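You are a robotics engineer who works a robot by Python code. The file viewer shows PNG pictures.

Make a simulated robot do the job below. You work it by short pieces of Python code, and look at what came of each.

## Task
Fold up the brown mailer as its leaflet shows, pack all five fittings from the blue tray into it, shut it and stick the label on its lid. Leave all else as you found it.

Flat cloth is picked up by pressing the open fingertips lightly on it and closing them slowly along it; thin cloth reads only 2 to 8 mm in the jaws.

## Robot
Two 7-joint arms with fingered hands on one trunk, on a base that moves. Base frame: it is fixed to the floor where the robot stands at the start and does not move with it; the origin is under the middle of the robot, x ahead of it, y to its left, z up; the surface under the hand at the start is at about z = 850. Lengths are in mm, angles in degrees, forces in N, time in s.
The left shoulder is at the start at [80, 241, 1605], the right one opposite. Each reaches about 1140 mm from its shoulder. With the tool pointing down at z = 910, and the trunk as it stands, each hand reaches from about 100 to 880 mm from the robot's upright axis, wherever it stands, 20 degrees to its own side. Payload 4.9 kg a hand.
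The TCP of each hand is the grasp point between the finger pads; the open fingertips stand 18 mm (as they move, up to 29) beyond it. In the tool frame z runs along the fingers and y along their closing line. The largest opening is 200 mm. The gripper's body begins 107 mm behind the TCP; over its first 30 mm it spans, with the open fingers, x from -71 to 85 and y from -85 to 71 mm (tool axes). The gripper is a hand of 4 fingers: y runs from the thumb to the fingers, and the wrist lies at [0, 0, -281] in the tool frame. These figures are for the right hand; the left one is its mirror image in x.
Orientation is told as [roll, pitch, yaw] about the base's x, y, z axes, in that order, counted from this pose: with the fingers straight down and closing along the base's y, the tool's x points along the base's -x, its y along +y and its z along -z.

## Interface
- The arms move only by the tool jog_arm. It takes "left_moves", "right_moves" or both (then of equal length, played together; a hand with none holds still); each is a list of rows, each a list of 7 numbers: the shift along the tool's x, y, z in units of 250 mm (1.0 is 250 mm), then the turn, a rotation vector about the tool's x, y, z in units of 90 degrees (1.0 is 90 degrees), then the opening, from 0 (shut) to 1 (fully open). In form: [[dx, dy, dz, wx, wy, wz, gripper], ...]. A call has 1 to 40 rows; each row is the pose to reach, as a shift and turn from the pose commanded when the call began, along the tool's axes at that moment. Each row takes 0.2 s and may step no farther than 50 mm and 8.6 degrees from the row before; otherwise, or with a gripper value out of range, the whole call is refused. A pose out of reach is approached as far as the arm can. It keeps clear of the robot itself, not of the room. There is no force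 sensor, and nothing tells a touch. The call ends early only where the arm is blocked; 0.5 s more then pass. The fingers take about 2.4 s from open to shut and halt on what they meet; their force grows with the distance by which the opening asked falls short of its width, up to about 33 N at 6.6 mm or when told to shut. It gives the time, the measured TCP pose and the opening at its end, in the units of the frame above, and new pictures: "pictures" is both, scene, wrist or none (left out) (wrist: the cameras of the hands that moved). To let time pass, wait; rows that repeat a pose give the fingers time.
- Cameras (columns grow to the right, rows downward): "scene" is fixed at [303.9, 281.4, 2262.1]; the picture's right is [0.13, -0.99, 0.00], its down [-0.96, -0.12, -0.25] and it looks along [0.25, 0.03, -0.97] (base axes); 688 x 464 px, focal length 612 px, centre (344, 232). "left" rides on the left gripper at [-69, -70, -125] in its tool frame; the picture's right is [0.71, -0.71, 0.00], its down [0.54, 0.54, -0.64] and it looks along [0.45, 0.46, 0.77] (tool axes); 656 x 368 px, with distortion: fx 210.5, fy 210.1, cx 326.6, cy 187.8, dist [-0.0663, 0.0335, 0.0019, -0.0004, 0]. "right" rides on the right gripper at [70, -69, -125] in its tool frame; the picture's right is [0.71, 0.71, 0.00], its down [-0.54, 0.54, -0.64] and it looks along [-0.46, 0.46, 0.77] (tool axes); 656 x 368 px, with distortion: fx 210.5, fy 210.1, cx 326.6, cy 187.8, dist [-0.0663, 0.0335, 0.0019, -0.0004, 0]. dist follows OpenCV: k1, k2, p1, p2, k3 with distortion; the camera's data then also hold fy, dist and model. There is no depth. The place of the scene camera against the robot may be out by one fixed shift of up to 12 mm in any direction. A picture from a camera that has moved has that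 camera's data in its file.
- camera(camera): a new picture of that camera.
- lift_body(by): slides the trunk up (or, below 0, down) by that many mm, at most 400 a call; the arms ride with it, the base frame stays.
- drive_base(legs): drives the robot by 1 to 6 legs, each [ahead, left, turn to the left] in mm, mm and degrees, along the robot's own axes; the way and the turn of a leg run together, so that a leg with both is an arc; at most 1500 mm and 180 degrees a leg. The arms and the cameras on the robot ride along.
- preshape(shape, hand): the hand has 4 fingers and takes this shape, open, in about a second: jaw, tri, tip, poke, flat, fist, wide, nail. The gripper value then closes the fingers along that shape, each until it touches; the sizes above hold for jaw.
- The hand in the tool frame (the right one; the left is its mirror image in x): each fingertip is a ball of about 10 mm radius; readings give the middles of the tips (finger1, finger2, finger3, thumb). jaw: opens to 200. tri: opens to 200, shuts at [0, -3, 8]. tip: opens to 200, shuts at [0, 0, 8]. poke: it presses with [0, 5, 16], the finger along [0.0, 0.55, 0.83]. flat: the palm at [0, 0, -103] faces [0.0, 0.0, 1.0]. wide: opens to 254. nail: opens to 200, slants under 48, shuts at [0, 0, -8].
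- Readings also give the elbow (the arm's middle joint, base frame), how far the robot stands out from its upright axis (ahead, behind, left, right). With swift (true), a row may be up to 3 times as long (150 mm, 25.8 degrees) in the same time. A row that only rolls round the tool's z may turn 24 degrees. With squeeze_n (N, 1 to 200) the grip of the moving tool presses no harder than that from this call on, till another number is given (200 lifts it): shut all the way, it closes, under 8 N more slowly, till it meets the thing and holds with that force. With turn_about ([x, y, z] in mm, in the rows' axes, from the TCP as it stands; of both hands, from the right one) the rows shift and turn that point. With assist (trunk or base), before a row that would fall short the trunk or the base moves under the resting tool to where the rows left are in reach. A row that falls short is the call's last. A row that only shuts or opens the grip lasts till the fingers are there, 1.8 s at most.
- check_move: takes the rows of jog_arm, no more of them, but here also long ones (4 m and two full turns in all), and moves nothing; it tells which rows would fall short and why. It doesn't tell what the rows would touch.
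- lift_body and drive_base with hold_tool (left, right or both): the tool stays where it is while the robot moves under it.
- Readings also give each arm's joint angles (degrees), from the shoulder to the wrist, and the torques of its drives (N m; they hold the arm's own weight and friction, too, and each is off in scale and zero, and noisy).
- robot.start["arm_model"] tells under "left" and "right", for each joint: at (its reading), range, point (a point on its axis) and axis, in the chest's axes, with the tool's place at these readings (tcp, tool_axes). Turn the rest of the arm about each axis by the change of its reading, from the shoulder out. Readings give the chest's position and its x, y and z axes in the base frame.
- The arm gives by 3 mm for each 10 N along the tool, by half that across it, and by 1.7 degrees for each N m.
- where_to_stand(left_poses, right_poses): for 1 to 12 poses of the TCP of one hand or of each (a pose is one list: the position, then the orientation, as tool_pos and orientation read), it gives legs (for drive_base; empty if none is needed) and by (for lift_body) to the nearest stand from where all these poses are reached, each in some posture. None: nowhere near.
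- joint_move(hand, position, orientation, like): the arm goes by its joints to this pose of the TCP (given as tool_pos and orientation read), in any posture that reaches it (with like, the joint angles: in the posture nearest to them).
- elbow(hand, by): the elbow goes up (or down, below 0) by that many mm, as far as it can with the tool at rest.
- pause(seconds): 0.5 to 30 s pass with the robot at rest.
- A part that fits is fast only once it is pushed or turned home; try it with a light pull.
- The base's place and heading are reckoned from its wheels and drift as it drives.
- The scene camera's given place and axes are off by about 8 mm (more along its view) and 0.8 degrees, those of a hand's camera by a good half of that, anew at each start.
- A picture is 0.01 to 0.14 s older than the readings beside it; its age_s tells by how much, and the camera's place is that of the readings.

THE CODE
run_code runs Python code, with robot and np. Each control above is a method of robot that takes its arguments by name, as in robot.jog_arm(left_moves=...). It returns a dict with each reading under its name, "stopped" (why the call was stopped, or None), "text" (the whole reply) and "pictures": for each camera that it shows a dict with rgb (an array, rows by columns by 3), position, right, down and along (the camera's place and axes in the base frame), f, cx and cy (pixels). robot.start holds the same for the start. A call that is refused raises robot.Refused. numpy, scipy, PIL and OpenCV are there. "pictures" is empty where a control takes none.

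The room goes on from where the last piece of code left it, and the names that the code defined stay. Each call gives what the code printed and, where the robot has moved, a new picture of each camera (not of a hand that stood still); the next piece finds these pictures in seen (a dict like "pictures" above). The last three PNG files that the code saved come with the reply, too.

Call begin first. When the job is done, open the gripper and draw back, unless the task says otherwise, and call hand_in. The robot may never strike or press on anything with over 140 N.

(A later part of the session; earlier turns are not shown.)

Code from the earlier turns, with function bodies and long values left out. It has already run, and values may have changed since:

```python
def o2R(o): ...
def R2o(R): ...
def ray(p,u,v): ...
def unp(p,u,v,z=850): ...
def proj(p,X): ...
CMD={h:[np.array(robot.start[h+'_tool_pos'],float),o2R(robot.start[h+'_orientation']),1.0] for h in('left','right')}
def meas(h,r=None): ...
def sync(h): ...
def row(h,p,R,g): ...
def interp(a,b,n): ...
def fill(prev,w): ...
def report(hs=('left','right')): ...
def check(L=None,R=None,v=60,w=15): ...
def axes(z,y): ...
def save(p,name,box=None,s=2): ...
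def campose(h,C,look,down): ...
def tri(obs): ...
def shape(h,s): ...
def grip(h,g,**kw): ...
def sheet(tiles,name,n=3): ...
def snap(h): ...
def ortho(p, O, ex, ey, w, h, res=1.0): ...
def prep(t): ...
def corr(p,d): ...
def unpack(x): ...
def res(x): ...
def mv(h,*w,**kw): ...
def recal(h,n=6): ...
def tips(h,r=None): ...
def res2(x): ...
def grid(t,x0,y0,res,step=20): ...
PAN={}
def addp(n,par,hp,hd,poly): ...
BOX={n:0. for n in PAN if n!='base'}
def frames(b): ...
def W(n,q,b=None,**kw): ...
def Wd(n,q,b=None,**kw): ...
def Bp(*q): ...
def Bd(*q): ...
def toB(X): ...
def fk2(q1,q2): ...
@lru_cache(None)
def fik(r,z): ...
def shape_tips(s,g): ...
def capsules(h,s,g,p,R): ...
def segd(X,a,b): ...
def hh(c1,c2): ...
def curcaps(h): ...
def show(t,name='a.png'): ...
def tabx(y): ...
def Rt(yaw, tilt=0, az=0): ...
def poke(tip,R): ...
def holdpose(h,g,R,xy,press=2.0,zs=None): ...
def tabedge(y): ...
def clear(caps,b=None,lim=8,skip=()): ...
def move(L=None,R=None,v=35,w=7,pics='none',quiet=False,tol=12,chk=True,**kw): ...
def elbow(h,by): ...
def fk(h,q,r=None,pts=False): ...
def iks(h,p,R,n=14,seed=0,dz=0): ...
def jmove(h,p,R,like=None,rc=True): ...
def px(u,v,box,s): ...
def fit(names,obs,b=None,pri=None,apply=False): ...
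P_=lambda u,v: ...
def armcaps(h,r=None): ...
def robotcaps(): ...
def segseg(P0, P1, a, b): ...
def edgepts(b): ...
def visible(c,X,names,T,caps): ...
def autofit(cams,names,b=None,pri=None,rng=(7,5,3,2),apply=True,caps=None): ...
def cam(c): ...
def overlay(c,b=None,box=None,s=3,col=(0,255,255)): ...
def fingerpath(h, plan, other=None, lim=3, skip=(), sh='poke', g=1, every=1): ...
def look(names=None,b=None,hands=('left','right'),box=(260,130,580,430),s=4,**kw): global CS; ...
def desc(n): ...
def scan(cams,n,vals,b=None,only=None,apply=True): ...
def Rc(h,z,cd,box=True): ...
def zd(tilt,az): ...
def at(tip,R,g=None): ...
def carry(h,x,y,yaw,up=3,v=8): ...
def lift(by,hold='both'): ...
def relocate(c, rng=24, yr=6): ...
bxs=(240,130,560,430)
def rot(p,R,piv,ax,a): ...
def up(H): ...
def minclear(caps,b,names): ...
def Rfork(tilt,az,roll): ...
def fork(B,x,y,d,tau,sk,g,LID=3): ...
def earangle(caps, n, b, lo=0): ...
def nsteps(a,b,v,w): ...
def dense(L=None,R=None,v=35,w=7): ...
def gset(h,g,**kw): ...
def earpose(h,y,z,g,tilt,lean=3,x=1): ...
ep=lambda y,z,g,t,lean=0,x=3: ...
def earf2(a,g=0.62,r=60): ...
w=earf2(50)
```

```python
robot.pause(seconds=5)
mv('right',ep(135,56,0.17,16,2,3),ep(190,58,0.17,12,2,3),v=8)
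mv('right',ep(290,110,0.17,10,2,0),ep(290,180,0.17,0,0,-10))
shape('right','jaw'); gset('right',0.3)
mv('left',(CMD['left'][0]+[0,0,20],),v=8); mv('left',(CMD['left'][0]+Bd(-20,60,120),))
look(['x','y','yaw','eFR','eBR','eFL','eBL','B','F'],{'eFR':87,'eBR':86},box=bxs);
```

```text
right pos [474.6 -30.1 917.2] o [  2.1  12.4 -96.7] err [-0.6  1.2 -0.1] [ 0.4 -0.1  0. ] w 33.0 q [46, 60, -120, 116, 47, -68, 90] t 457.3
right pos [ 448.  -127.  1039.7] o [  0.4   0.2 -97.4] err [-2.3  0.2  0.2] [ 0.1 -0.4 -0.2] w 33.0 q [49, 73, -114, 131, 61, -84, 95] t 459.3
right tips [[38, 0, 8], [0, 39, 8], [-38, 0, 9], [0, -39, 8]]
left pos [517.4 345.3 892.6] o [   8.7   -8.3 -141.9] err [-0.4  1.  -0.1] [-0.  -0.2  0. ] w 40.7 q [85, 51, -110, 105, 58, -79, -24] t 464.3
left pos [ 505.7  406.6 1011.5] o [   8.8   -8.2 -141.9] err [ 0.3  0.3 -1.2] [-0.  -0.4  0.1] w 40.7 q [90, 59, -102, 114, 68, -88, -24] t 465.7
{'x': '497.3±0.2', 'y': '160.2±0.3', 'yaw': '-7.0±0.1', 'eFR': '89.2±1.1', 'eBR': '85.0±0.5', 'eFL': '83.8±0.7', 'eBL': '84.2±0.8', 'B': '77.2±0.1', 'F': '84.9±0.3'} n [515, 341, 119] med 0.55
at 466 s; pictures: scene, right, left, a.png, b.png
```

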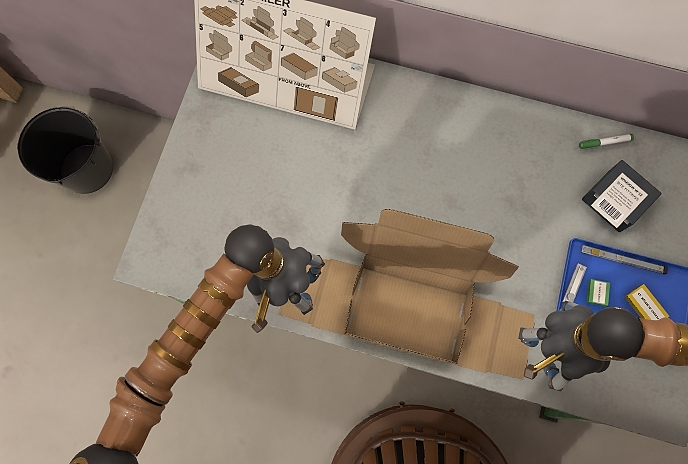

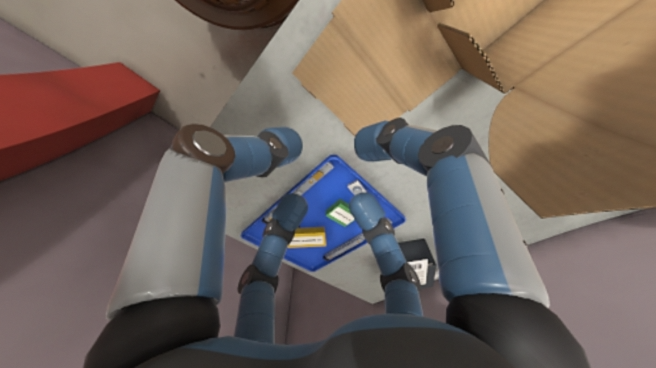

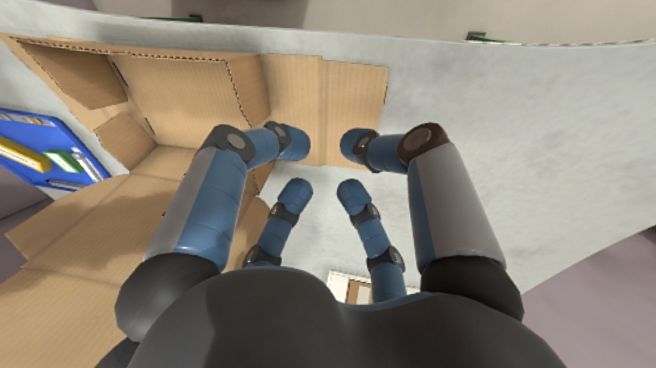

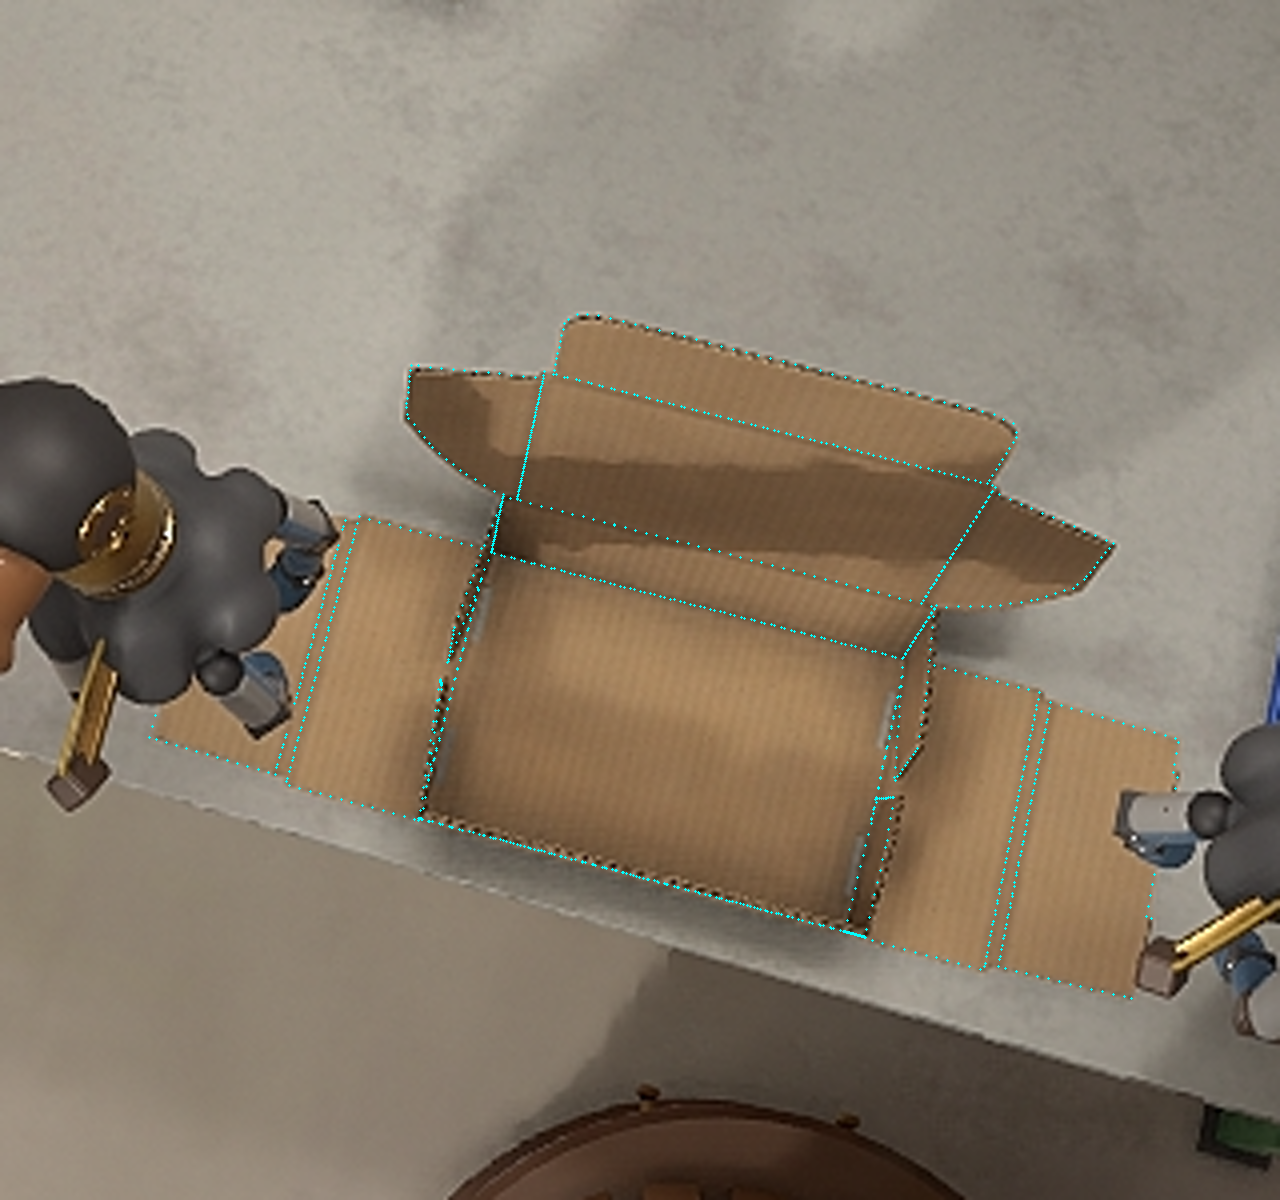

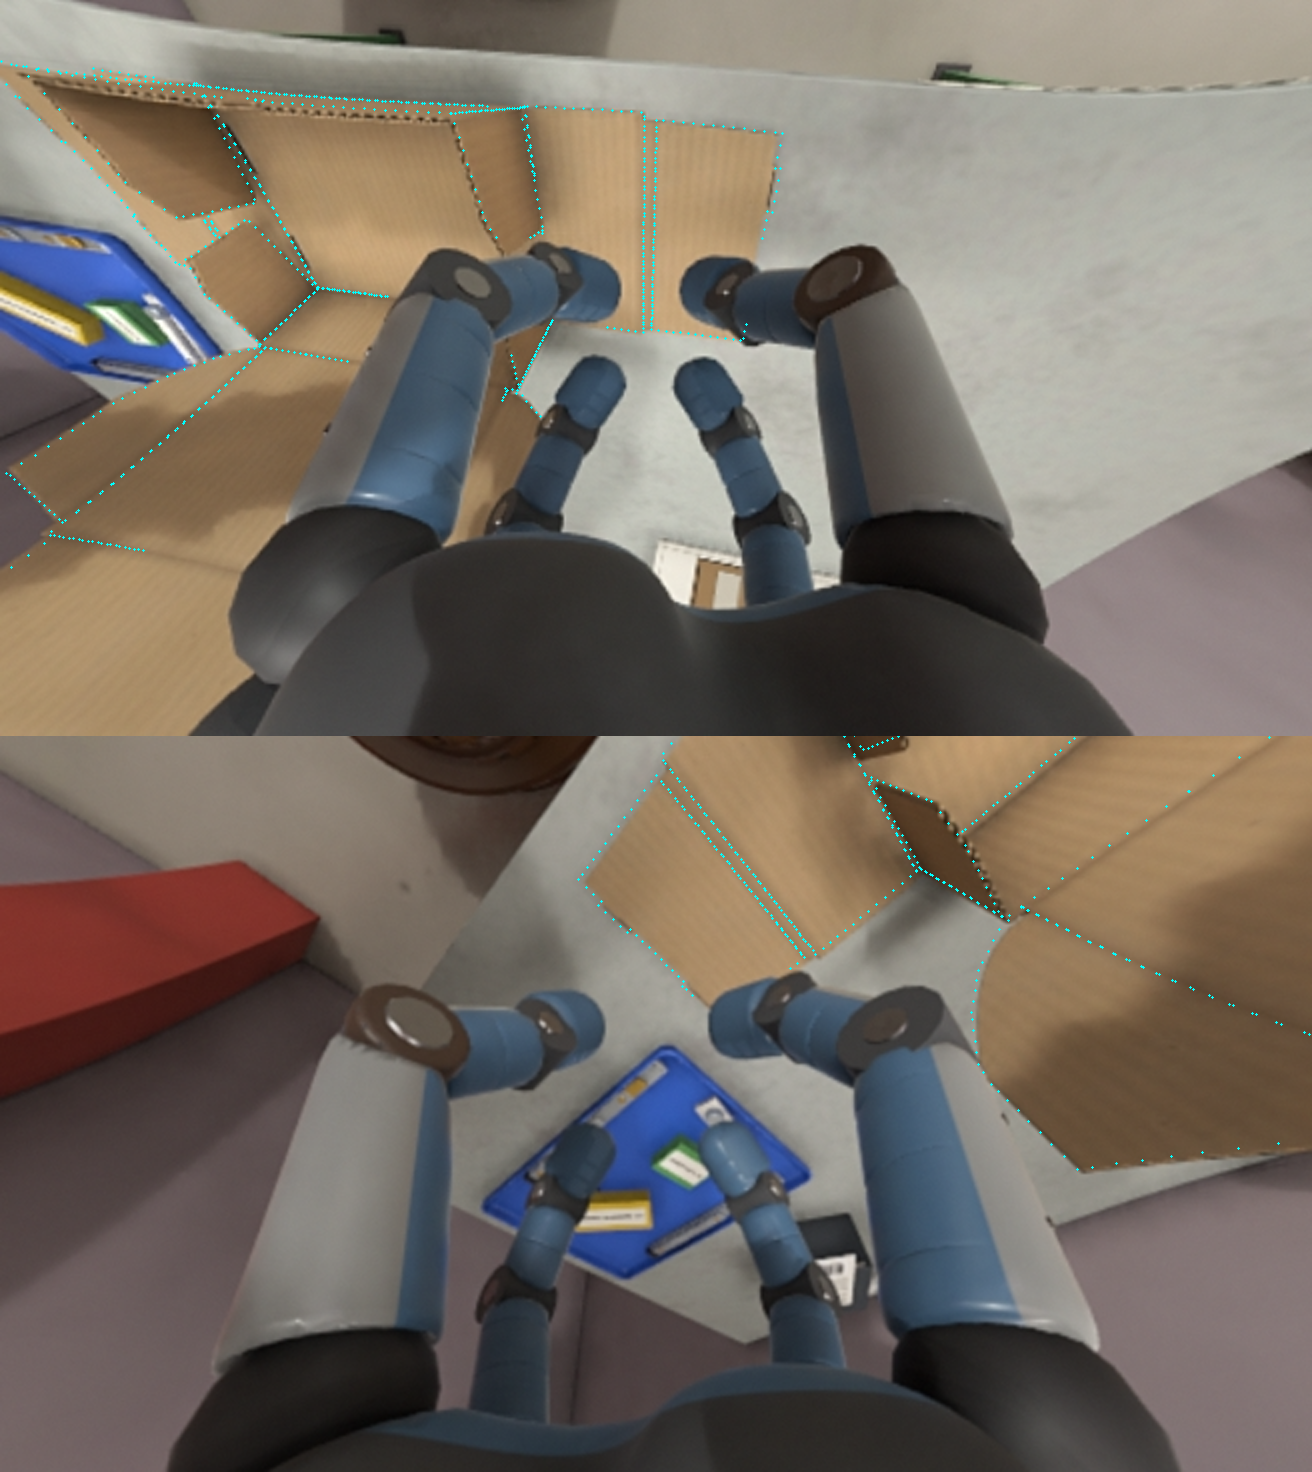

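```python
import inspect
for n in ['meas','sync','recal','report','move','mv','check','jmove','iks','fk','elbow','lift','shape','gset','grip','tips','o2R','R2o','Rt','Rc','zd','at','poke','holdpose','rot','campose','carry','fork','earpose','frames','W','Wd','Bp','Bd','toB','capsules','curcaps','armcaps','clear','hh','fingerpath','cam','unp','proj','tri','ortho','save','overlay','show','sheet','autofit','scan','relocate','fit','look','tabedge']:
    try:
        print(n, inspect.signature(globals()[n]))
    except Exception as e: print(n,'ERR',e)
print(BOX)
print(PAN)
report()
c=cam('scene'); save(c,'s.png',(0,0,688,464),2)
```

```text
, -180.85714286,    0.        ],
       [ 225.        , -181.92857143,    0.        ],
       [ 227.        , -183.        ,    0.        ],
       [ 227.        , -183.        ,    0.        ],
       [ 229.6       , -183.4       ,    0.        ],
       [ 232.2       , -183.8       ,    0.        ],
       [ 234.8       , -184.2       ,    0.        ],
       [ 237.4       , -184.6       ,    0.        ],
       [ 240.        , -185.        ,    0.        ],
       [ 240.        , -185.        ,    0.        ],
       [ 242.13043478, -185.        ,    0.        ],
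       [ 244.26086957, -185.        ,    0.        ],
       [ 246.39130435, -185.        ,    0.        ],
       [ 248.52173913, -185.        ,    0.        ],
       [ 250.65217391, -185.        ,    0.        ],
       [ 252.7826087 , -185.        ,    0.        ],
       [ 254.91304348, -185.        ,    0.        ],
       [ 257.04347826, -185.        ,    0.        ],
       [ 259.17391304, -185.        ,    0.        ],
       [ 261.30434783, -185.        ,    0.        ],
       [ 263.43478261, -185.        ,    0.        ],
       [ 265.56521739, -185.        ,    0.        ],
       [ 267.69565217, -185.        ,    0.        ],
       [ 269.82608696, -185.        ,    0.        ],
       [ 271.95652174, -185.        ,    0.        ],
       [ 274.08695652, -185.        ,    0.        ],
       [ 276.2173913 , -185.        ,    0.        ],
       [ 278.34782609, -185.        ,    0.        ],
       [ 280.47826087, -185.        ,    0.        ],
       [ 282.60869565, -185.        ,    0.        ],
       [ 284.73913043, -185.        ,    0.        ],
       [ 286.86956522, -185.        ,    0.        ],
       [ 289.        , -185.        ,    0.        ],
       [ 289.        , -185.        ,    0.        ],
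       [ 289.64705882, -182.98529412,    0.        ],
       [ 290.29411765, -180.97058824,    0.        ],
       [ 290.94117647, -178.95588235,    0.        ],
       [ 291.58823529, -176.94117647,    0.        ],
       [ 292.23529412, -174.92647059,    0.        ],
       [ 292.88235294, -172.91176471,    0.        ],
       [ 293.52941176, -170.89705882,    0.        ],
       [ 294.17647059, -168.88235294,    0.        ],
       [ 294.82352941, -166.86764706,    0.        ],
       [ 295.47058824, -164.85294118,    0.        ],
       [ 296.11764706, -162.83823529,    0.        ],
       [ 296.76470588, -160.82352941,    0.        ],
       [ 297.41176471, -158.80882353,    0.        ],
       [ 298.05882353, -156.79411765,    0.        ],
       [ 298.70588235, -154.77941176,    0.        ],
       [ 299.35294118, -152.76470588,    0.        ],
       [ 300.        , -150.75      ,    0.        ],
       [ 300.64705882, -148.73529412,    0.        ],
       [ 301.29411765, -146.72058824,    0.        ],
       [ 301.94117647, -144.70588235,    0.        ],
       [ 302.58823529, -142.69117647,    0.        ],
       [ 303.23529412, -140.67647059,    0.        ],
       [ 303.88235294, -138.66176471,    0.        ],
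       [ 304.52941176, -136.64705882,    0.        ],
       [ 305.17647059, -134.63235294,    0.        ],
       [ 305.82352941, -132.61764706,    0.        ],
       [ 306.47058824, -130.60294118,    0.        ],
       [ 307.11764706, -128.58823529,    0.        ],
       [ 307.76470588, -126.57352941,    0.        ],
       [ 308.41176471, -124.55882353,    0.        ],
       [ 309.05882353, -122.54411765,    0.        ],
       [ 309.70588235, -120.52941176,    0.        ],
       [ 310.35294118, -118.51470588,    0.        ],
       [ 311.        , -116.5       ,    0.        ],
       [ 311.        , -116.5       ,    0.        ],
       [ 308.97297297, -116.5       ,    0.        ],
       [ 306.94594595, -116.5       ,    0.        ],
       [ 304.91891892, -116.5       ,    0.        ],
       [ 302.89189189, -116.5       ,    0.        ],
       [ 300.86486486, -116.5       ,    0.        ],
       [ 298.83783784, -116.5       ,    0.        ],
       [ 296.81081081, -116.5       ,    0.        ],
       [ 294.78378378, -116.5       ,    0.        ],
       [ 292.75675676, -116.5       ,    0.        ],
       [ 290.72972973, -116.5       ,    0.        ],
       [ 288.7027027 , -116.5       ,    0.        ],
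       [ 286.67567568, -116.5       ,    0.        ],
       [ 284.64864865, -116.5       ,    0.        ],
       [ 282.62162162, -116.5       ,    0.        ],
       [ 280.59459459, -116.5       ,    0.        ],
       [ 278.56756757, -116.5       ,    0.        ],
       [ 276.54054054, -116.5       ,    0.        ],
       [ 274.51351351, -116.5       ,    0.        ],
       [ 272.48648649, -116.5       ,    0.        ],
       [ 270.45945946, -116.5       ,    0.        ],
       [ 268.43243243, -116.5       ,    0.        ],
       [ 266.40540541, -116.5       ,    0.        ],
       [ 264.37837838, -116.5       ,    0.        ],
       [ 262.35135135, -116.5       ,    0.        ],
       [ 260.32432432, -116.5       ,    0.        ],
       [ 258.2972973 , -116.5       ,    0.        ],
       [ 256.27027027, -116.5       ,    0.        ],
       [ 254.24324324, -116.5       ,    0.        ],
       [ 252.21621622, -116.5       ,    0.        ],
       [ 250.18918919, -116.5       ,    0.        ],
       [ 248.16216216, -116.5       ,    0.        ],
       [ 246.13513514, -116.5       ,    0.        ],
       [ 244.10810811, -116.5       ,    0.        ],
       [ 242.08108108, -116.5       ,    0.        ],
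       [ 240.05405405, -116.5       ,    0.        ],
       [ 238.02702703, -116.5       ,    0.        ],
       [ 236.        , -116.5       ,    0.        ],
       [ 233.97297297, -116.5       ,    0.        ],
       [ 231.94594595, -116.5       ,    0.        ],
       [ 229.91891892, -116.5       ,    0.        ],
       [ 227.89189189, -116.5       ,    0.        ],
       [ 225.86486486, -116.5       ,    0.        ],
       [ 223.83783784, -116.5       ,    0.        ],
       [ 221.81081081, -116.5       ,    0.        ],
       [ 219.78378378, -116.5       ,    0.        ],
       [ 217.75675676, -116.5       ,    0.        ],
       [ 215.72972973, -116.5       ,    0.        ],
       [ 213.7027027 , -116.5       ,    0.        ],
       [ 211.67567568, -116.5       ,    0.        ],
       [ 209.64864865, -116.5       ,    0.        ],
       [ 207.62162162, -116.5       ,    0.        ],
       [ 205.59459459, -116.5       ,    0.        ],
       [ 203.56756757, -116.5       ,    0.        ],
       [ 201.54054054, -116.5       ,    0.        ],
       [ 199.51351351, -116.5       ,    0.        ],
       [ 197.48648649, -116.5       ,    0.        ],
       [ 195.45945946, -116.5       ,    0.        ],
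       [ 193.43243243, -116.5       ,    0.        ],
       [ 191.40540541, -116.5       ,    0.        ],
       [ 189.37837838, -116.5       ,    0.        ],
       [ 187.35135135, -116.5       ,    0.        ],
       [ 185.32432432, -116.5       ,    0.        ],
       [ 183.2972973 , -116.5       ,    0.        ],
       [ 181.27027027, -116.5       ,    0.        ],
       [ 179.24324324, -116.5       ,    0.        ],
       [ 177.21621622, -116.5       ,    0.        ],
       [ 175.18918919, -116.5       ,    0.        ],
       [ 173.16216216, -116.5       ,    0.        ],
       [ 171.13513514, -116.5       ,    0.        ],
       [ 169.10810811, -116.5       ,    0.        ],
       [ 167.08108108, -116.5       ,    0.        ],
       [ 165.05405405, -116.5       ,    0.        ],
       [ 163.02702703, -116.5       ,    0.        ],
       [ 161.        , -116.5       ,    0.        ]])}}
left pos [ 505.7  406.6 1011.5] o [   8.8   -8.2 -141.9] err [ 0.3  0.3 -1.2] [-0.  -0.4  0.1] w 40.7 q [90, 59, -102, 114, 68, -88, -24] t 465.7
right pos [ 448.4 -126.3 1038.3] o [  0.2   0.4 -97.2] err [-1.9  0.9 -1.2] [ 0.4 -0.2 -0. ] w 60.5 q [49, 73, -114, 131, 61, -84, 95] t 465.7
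at 466 s; pictures: s.png
```

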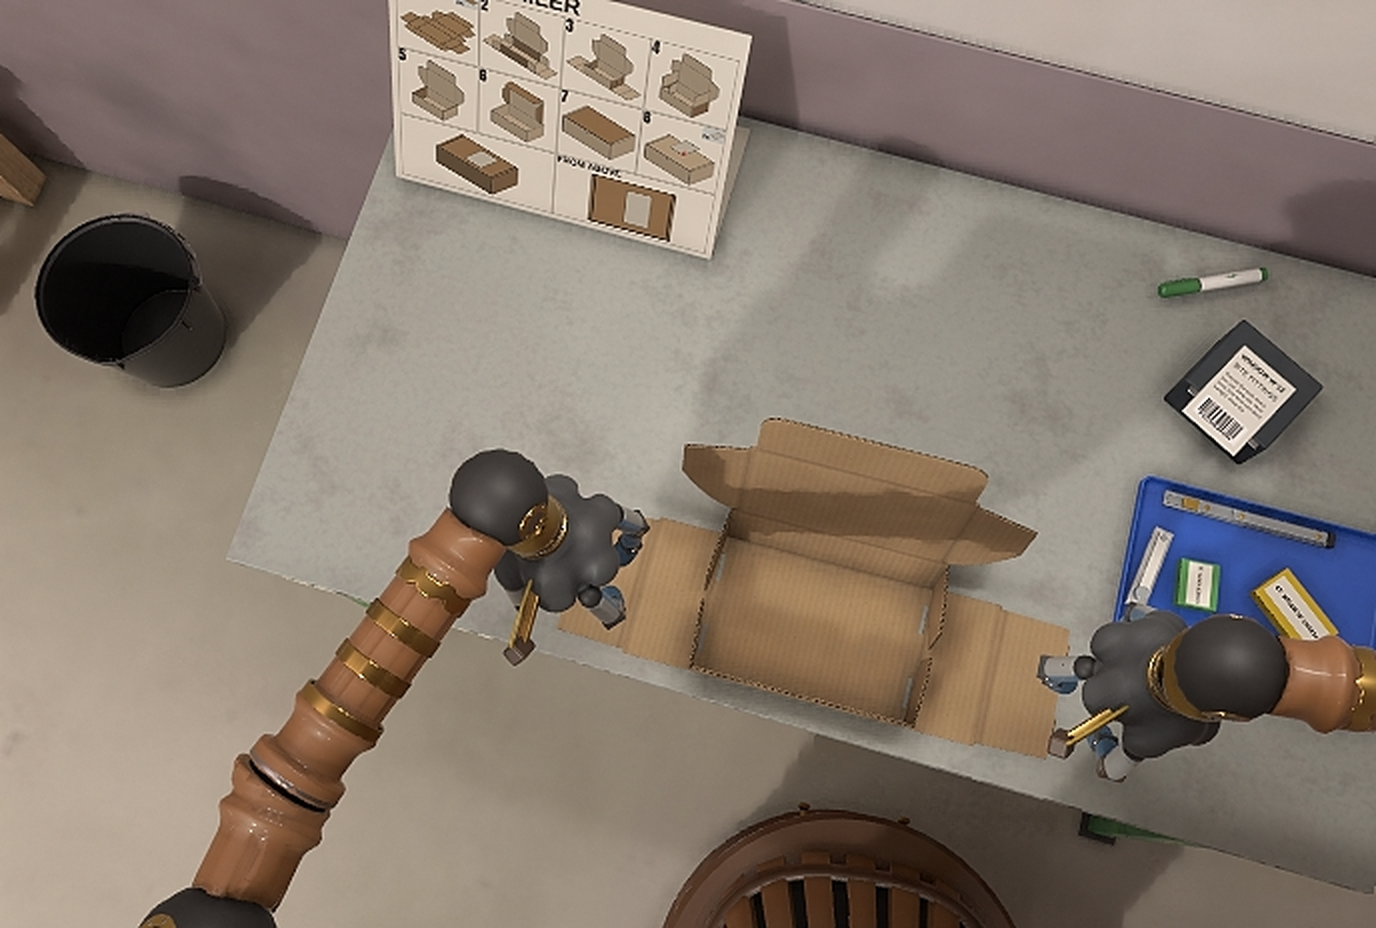

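```python
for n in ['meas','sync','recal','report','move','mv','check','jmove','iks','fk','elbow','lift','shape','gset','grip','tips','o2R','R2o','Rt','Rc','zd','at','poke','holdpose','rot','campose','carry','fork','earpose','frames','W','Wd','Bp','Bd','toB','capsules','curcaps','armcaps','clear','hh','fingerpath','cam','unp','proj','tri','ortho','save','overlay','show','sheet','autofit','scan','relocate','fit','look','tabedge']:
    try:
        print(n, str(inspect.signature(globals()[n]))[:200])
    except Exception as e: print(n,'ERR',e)
print(BOX)
for k,v in PAN.items(): print(k, {kk:(vv if kk not in ('pts','poly','dense','samp') and np.size(vv)<8 else np.shape(vv)) for kk,vv in v.items()})
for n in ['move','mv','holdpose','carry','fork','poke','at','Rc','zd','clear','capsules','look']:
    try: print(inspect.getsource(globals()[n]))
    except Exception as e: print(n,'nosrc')
```

```text
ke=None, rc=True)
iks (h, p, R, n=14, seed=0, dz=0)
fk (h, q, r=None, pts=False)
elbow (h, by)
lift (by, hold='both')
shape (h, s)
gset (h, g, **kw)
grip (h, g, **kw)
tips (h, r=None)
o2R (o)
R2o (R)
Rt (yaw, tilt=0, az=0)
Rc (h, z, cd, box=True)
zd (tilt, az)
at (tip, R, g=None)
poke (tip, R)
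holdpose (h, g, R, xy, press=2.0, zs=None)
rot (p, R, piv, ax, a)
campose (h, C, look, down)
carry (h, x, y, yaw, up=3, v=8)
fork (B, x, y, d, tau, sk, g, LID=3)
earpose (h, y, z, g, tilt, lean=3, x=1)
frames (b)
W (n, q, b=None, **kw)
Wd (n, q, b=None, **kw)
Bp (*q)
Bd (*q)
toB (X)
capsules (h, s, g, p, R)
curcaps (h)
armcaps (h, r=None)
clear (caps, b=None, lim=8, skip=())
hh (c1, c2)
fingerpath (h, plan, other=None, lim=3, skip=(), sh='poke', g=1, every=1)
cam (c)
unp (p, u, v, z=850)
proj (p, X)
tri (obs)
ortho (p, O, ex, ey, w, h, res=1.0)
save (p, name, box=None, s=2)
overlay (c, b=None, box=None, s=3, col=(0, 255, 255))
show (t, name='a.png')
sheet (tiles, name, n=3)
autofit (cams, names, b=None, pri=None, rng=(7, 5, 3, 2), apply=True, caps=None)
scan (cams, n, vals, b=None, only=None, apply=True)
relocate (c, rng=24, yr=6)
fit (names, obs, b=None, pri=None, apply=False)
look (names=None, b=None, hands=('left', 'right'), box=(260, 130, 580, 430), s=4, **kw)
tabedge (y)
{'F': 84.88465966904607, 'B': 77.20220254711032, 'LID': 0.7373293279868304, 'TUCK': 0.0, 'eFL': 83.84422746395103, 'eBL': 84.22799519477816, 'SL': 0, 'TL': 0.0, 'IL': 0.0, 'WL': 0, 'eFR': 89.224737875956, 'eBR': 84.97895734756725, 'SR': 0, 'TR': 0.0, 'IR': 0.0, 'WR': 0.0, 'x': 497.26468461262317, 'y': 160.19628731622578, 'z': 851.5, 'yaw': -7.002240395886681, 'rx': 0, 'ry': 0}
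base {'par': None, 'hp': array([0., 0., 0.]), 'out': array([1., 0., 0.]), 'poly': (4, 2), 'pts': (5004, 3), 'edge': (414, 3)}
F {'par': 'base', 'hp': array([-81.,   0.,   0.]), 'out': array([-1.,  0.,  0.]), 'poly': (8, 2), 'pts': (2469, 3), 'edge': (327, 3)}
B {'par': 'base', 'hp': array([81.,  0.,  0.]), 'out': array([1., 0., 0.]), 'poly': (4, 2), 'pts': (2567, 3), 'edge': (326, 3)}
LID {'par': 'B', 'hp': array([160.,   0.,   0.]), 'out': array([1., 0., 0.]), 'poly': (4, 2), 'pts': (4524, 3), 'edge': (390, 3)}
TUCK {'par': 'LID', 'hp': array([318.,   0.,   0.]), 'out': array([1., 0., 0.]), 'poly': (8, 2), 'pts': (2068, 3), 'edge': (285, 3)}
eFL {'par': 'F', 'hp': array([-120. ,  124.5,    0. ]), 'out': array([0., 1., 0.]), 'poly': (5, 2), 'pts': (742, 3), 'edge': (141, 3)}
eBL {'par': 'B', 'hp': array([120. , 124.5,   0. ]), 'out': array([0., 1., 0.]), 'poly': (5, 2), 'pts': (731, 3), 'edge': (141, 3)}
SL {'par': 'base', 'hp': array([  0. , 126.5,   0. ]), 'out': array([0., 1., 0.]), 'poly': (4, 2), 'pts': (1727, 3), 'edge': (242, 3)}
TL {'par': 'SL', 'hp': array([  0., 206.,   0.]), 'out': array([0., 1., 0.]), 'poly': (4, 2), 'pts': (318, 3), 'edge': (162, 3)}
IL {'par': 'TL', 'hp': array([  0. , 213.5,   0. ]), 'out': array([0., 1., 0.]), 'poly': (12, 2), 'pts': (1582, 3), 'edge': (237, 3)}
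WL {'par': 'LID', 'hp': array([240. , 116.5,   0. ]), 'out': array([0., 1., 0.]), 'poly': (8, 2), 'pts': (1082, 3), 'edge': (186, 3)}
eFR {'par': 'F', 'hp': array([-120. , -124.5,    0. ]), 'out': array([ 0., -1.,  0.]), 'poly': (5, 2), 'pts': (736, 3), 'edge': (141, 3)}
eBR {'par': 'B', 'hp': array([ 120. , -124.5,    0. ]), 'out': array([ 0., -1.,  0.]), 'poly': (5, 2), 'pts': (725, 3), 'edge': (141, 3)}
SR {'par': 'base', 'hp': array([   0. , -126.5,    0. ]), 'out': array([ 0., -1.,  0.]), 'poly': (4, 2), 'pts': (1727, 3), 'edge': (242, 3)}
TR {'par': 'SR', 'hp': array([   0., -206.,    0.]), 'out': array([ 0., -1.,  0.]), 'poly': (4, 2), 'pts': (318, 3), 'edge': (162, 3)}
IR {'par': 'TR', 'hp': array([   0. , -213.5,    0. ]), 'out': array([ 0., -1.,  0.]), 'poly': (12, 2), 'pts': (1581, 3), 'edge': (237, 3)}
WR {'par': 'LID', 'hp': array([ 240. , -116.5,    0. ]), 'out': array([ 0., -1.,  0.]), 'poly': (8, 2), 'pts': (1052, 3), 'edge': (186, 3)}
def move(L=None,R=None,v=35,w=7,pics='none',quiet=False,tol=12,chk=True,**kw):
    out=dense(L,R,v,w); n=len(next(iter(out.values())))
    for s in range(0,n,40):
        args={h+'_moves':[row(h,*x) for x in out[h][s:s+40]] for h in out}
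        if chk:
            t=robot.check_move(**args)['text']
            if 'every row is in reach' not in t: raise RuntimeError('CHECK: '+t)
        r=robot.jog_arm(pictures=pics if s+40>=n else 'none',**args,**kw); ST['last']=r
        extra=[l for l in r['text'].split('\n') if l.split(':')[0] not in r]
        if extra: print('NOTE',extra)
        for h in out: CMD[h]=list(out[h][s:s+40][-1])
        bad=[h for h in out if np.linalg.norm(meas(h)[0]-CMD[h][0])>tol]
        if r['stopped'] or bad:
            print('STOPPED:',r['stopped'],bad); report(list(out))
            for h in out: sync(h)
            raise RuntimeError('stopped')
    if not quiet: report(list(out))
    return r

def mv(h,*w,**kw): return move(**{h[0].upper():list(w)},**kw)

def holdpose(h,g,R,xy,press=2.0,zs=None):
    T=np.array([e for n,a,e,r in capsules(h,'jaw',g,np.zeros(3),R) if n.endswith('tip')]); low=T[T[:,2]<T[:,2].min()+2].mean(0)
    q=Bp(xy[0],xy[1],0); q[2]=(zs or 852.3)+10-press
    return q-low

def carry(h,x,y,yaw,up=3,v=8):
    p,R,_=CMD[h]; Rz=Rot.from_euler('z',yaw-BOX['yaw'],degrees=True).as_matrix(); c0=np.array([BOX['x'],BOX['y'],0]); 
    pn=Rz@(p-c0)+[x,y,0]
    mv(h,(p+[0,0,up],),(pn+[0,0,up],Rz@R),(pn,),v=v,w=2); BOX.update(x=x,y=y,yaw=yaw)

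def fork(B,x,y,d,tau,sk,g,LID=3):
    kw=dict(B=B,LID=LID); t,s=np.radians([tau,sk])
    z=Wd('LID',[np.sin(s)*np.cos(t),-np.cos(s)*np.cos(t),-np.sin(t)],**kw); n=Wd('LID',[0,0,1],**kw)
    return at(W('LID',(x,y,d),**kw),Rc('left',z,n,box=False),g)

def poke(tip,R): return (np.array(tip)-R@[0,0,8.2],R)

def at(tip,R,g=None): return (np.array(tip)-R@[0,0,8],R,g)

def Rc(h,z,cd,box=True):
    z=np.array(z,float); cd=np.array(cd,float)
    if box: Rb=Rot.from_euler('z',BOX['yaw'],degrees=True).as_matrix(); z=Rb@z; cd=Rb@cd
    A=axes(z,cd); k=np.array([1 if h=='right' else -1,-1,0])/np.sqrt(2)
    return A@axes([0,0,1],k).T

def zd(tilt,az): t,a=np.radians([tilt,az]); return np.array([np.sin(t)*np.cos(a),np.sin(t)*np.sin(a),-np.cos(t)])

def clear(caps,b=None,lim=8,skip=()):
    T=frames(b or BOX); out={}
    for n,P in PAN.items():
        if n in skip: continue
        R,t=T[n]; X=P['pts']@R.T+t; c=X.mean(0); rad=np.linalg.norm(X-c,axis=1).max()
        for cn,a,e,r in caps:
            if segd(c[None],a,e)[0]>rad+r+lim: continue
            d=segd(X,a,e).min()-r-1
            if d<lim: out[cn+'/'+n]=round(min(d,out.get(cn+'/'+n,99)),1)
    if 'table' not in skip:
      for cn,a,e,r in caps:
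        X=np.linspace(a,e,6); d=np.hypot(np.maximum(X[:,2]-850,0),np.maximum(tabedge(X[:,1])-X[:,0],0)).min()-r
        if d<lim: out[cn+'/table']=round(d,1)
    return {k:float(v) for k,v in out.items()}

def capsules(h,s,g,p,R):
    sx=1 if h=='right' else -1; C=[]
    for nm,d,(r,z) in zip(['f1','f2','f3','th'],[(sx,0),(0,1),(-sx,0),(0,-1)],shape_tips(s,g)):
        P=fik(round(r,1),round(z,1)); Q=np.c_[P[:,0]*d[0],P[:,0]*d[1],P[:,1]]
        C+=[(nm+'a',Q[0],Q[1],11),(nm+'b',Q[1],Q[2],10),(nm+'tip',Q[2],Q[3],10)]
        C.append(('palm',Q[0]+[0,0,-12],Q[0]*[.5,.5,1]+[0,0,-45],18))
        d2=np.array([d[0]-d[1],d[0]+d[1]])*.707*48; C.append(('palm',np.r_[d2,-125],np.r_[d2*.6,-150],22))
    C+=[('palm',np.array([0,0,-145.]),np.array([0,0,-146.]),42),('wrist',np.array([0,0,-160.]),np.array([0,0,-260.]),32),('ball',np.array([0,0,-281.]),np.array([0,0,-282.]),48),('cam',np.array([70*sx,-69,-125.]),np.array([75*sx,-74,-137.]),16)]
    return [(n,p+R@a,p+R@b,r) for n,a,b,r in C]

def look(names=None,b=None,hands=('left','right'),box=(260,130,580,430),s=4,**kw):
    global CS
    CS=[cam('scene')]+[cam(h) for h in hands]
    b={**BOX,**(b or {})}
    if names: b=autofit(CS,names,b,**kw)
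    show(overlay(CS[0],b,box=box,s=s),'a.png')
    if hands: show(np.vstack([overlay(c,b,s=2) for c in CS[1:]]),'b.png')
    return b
at 466 s; pictures: none, as the robot has not moved
```

```python
BOX['F']=87
RP=Rc('right',zd(4,180),[-1,0,0]); tP=W('F',(-136,-35,0))
pP=at(tP,RP)[0]
for dz in (120,60,30,0):
    cp=capsules('right','jaw',0.3,pP+[0,0,dz],RP); print(dz,clear(cp,BOX,15),hh(cp,curcaps('left')))
print(R2o(RP),pP)
print(check(R=[(CMD['right'][0]+[0,0,20],),(pP+[0,0,150],RP,0.3),(pP,)]))
mv('right',(CMD['right'][0]+[0,0,20],),(pP+[0,0,150],RP,0.3),(pP+[0,0,60],))
b=look(['x','y','yaw','F','B','LID','eFL','eFR','eBL','eBR'],{},box=bxs)
```

```text
120 {} (173.8, 'f2a', 'f1a')
60 {} (165.2, 'palm', 'f1a')
30 {} (162.4, 'palm', 'f1a')
0 {} (164.1, 'palm', 'f1a')
[ -2.83072581   2.82727736 -52.07211028] [410.29892835 135.61477813 914.40513681]
every row is in reach
right fingertips at the last pose, as now bent (base frame): [[386.0, 167.0, 908.0], [441.0, 160.0, 905.0], [434.0, 105.0, 904.0], [379.0, 112.0, 908.0]]
{'stopped': None, 'text': 'every row is in reach\nright fingertips at the last pose, as now bent (base frame): [[386.0, 167.0, 908.0], [441.0, 160.0, 905.0], [434.0, 105.0, 904.0], [379.0, 112.0, 908.0]]', 'every row is in reach': '', 'right fingertips at the last pose, as now bent (base frame)': [[386.0, 167.0, 908.0], [441.0, 160.0, 905.0], [434.0, 105.0, 904.0], [379.0, 112.0, 908.0]], 'pictures': {}}
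right pos [409.8 135.  972.6] o [ -2.6   2.7 -52.3] err [-0.5 -0.6 -1.8] [ 0.  -0.3 -0.2] w 60.3 q [10, 68, -109, 108, 66, -79, 66] t 469.0
{'x': '497.2±0.2', 'y': '159.7±0.5', 'yaw': '-7.0±0.1', 'F': '86.7±0.3', 'B': '78.7±0.5', 'LID': '-1.4±0.7', 'eFL': '83.6±0.7', 'eFR': '87.5±0.9', 'eBL': '83.9±0.9', 'eBR': '83.8±0.8'} n [390, 322, 144] med 0.61
at 469 s; pictures: scene, right, a.png, b.png
```

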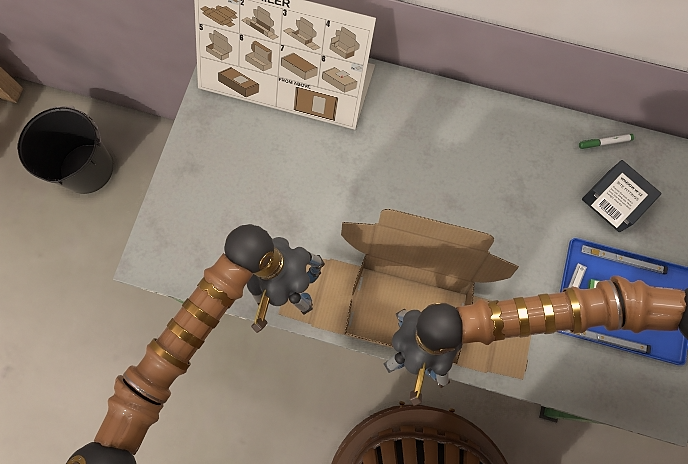

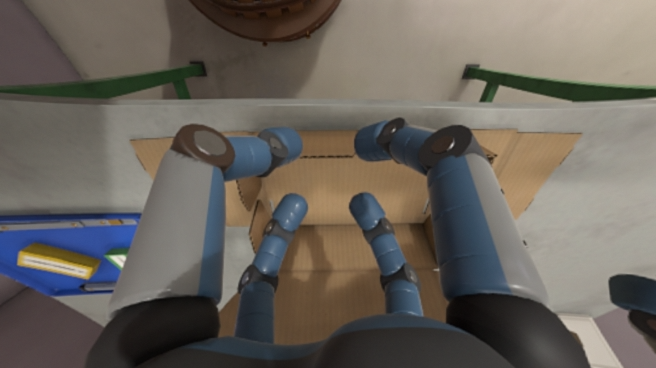

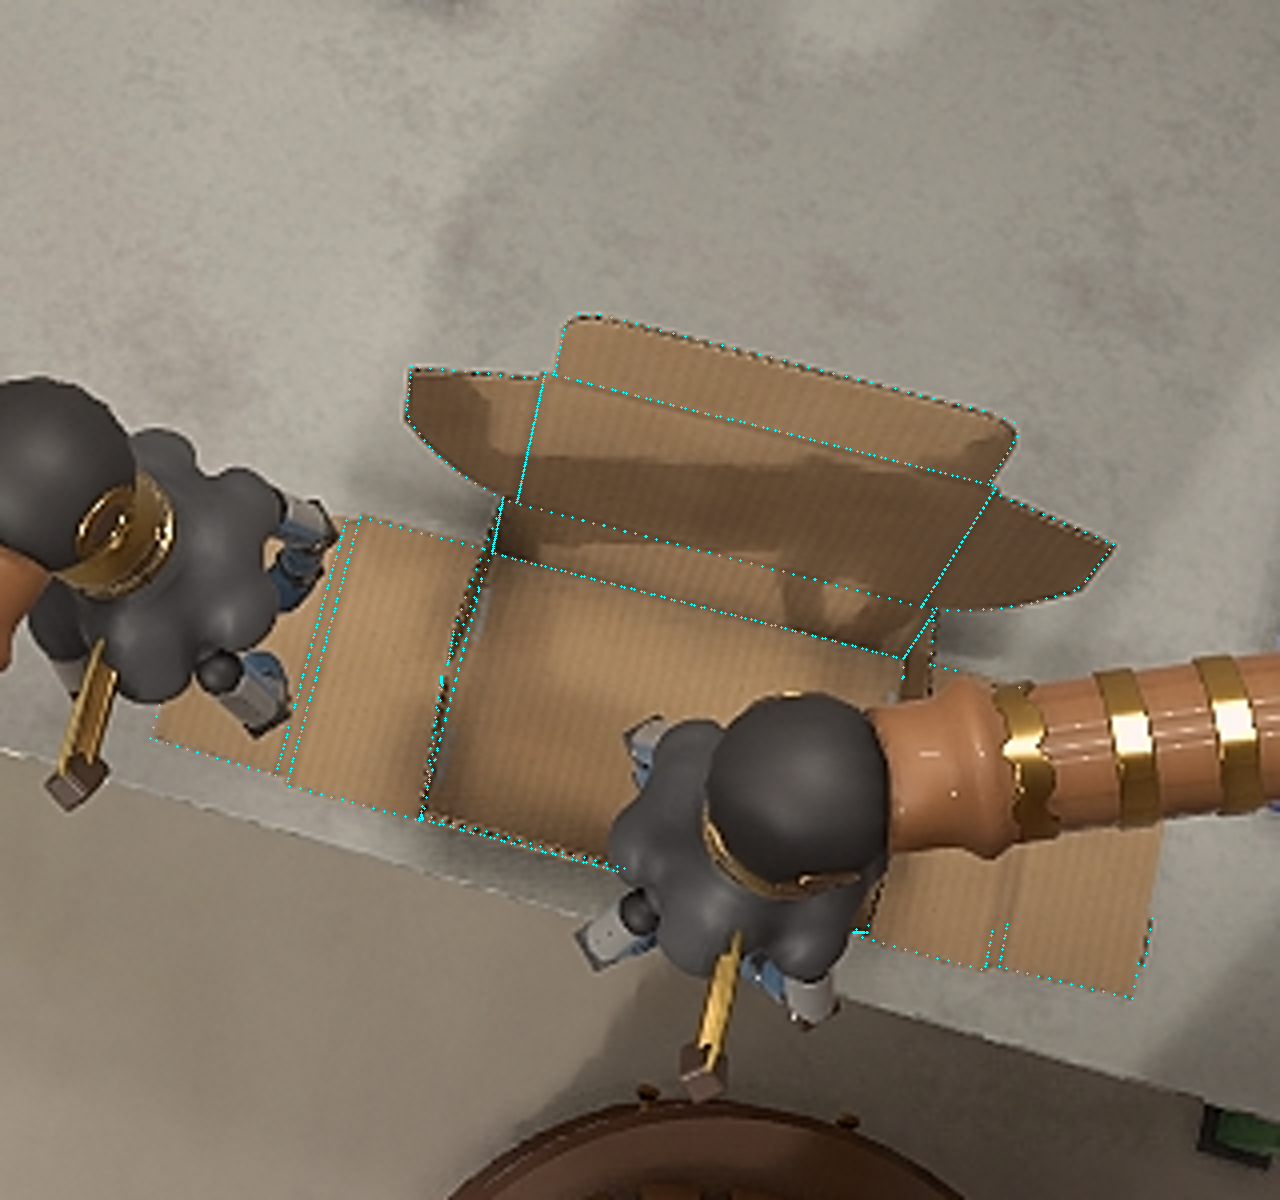

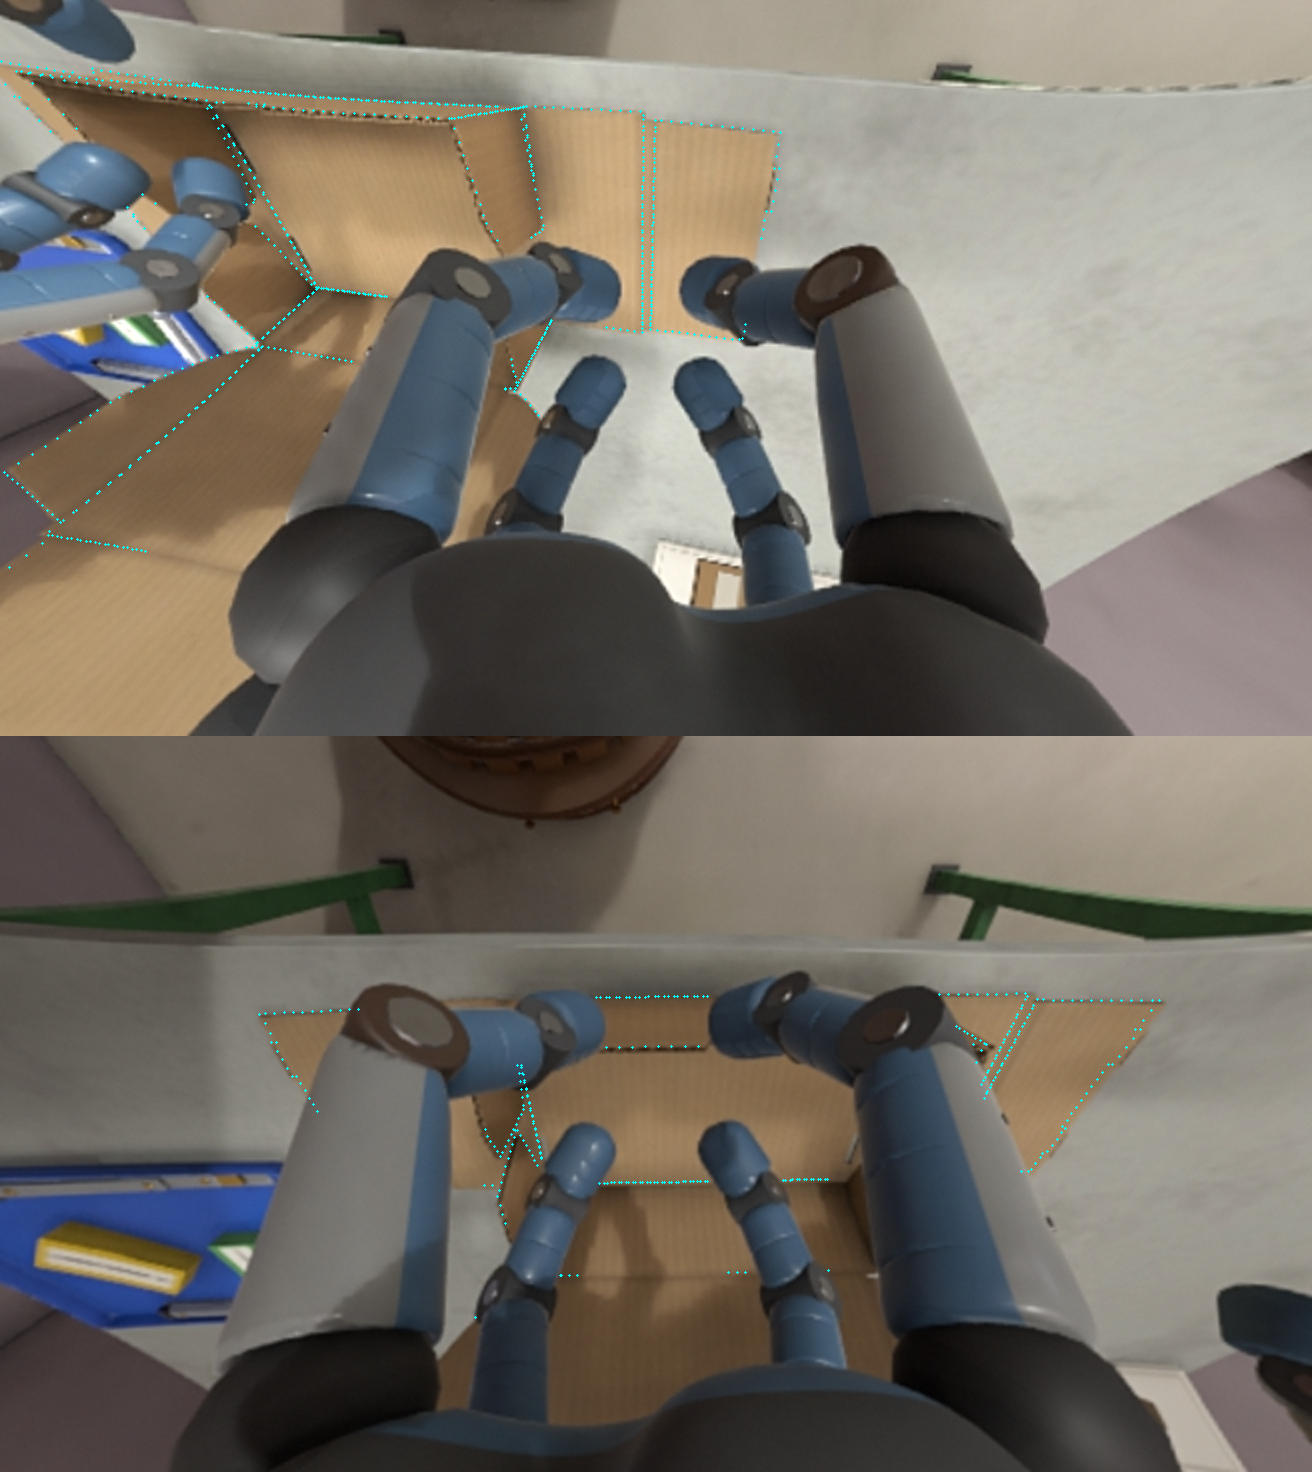

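```python
RP=Rc('right',zd(3,180),[-1,0,0]); tP=W('F',(-136,-35,0)); pP=at(tP,RP)[0]
mv('right',(pP+[0,0,60],RP),(pP,),v=15)
gset('right',0,squeeze_n=15)
d=Bd(-62,0,0); carry('right',BOX['x']+d[0],BOX['y']+d[1],-7.6)
gset('right',0.3,squeeze_n=200); gset('right',0.3)
mv('right',(CMD['right'][0]+[0,0,60],),v=15)
b=look(['x','y','yaw','F','B','LID','eFL','eFR','eBL','eBR'],{},box=(240,160,560,440))
for y in (245,-245): q=Bp(-78,y,0); print(q, tabedge(q[1])-q[0])
```

```text
right pos [409.9 135.2 913. ] o [ -1.8   2.2 -52.4] err [ 0.1  0.  -1.4] [ 0.3 -0.2 -0.4] w 60.3 q [8, 64, -113, 102, 61, -74, 65] t 470.6
right tips [[11, -1, 7], [-1, 12, 8], [-12, 1, 8], [0, -13, 7]]
right pos [347.7 145.2 913.7] o [ -1.7   2.2 -52.8] err [-0.3  1.6 -0.7] [ 0.3 -0.3 -0.2] w 6.8 q [6, 62, -114, 107, 57, -77, 73] t 475.5
right tips [[40, 0, 7], [0, 38, 7], [-39, 0, 8], [0, -40, 7]]
right tips [[40, 0, 7], [0, 38, 7], [-39, 0, 8], [0, -40, 7]]
right pos [347.7 144.9 973.9] o [ -1.7   2.2 -52.8] err [-0.3  1.3 -0.5] [ 0.3 -0.3 -0.2] w 58.9 q [7, 65, -110, 113, 61, -81, 75] t 479.1
{'x': '433.2±0.3', 'y': '165.3±0.4', 'yaw': '-7.5±0.1', 'F': '89.1±0.7', 'B': '78.7±0.5', 'LID': '-0.6±0.7', 'eFL': '83.6±0.7', 'eFR': '88.8±1.1', 'eBL': '84.6±0.7', 'eBR': '84.8±0.7'} n [397, 198, 154] med 0.63
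[387.96327399 418.38578068 851.5       ] 36.84865977156056
[323.68792849 -67.38029467 851.5       ] 32.38975062330229
at 479 s; pictures: scene, right, a.png, b.png
```

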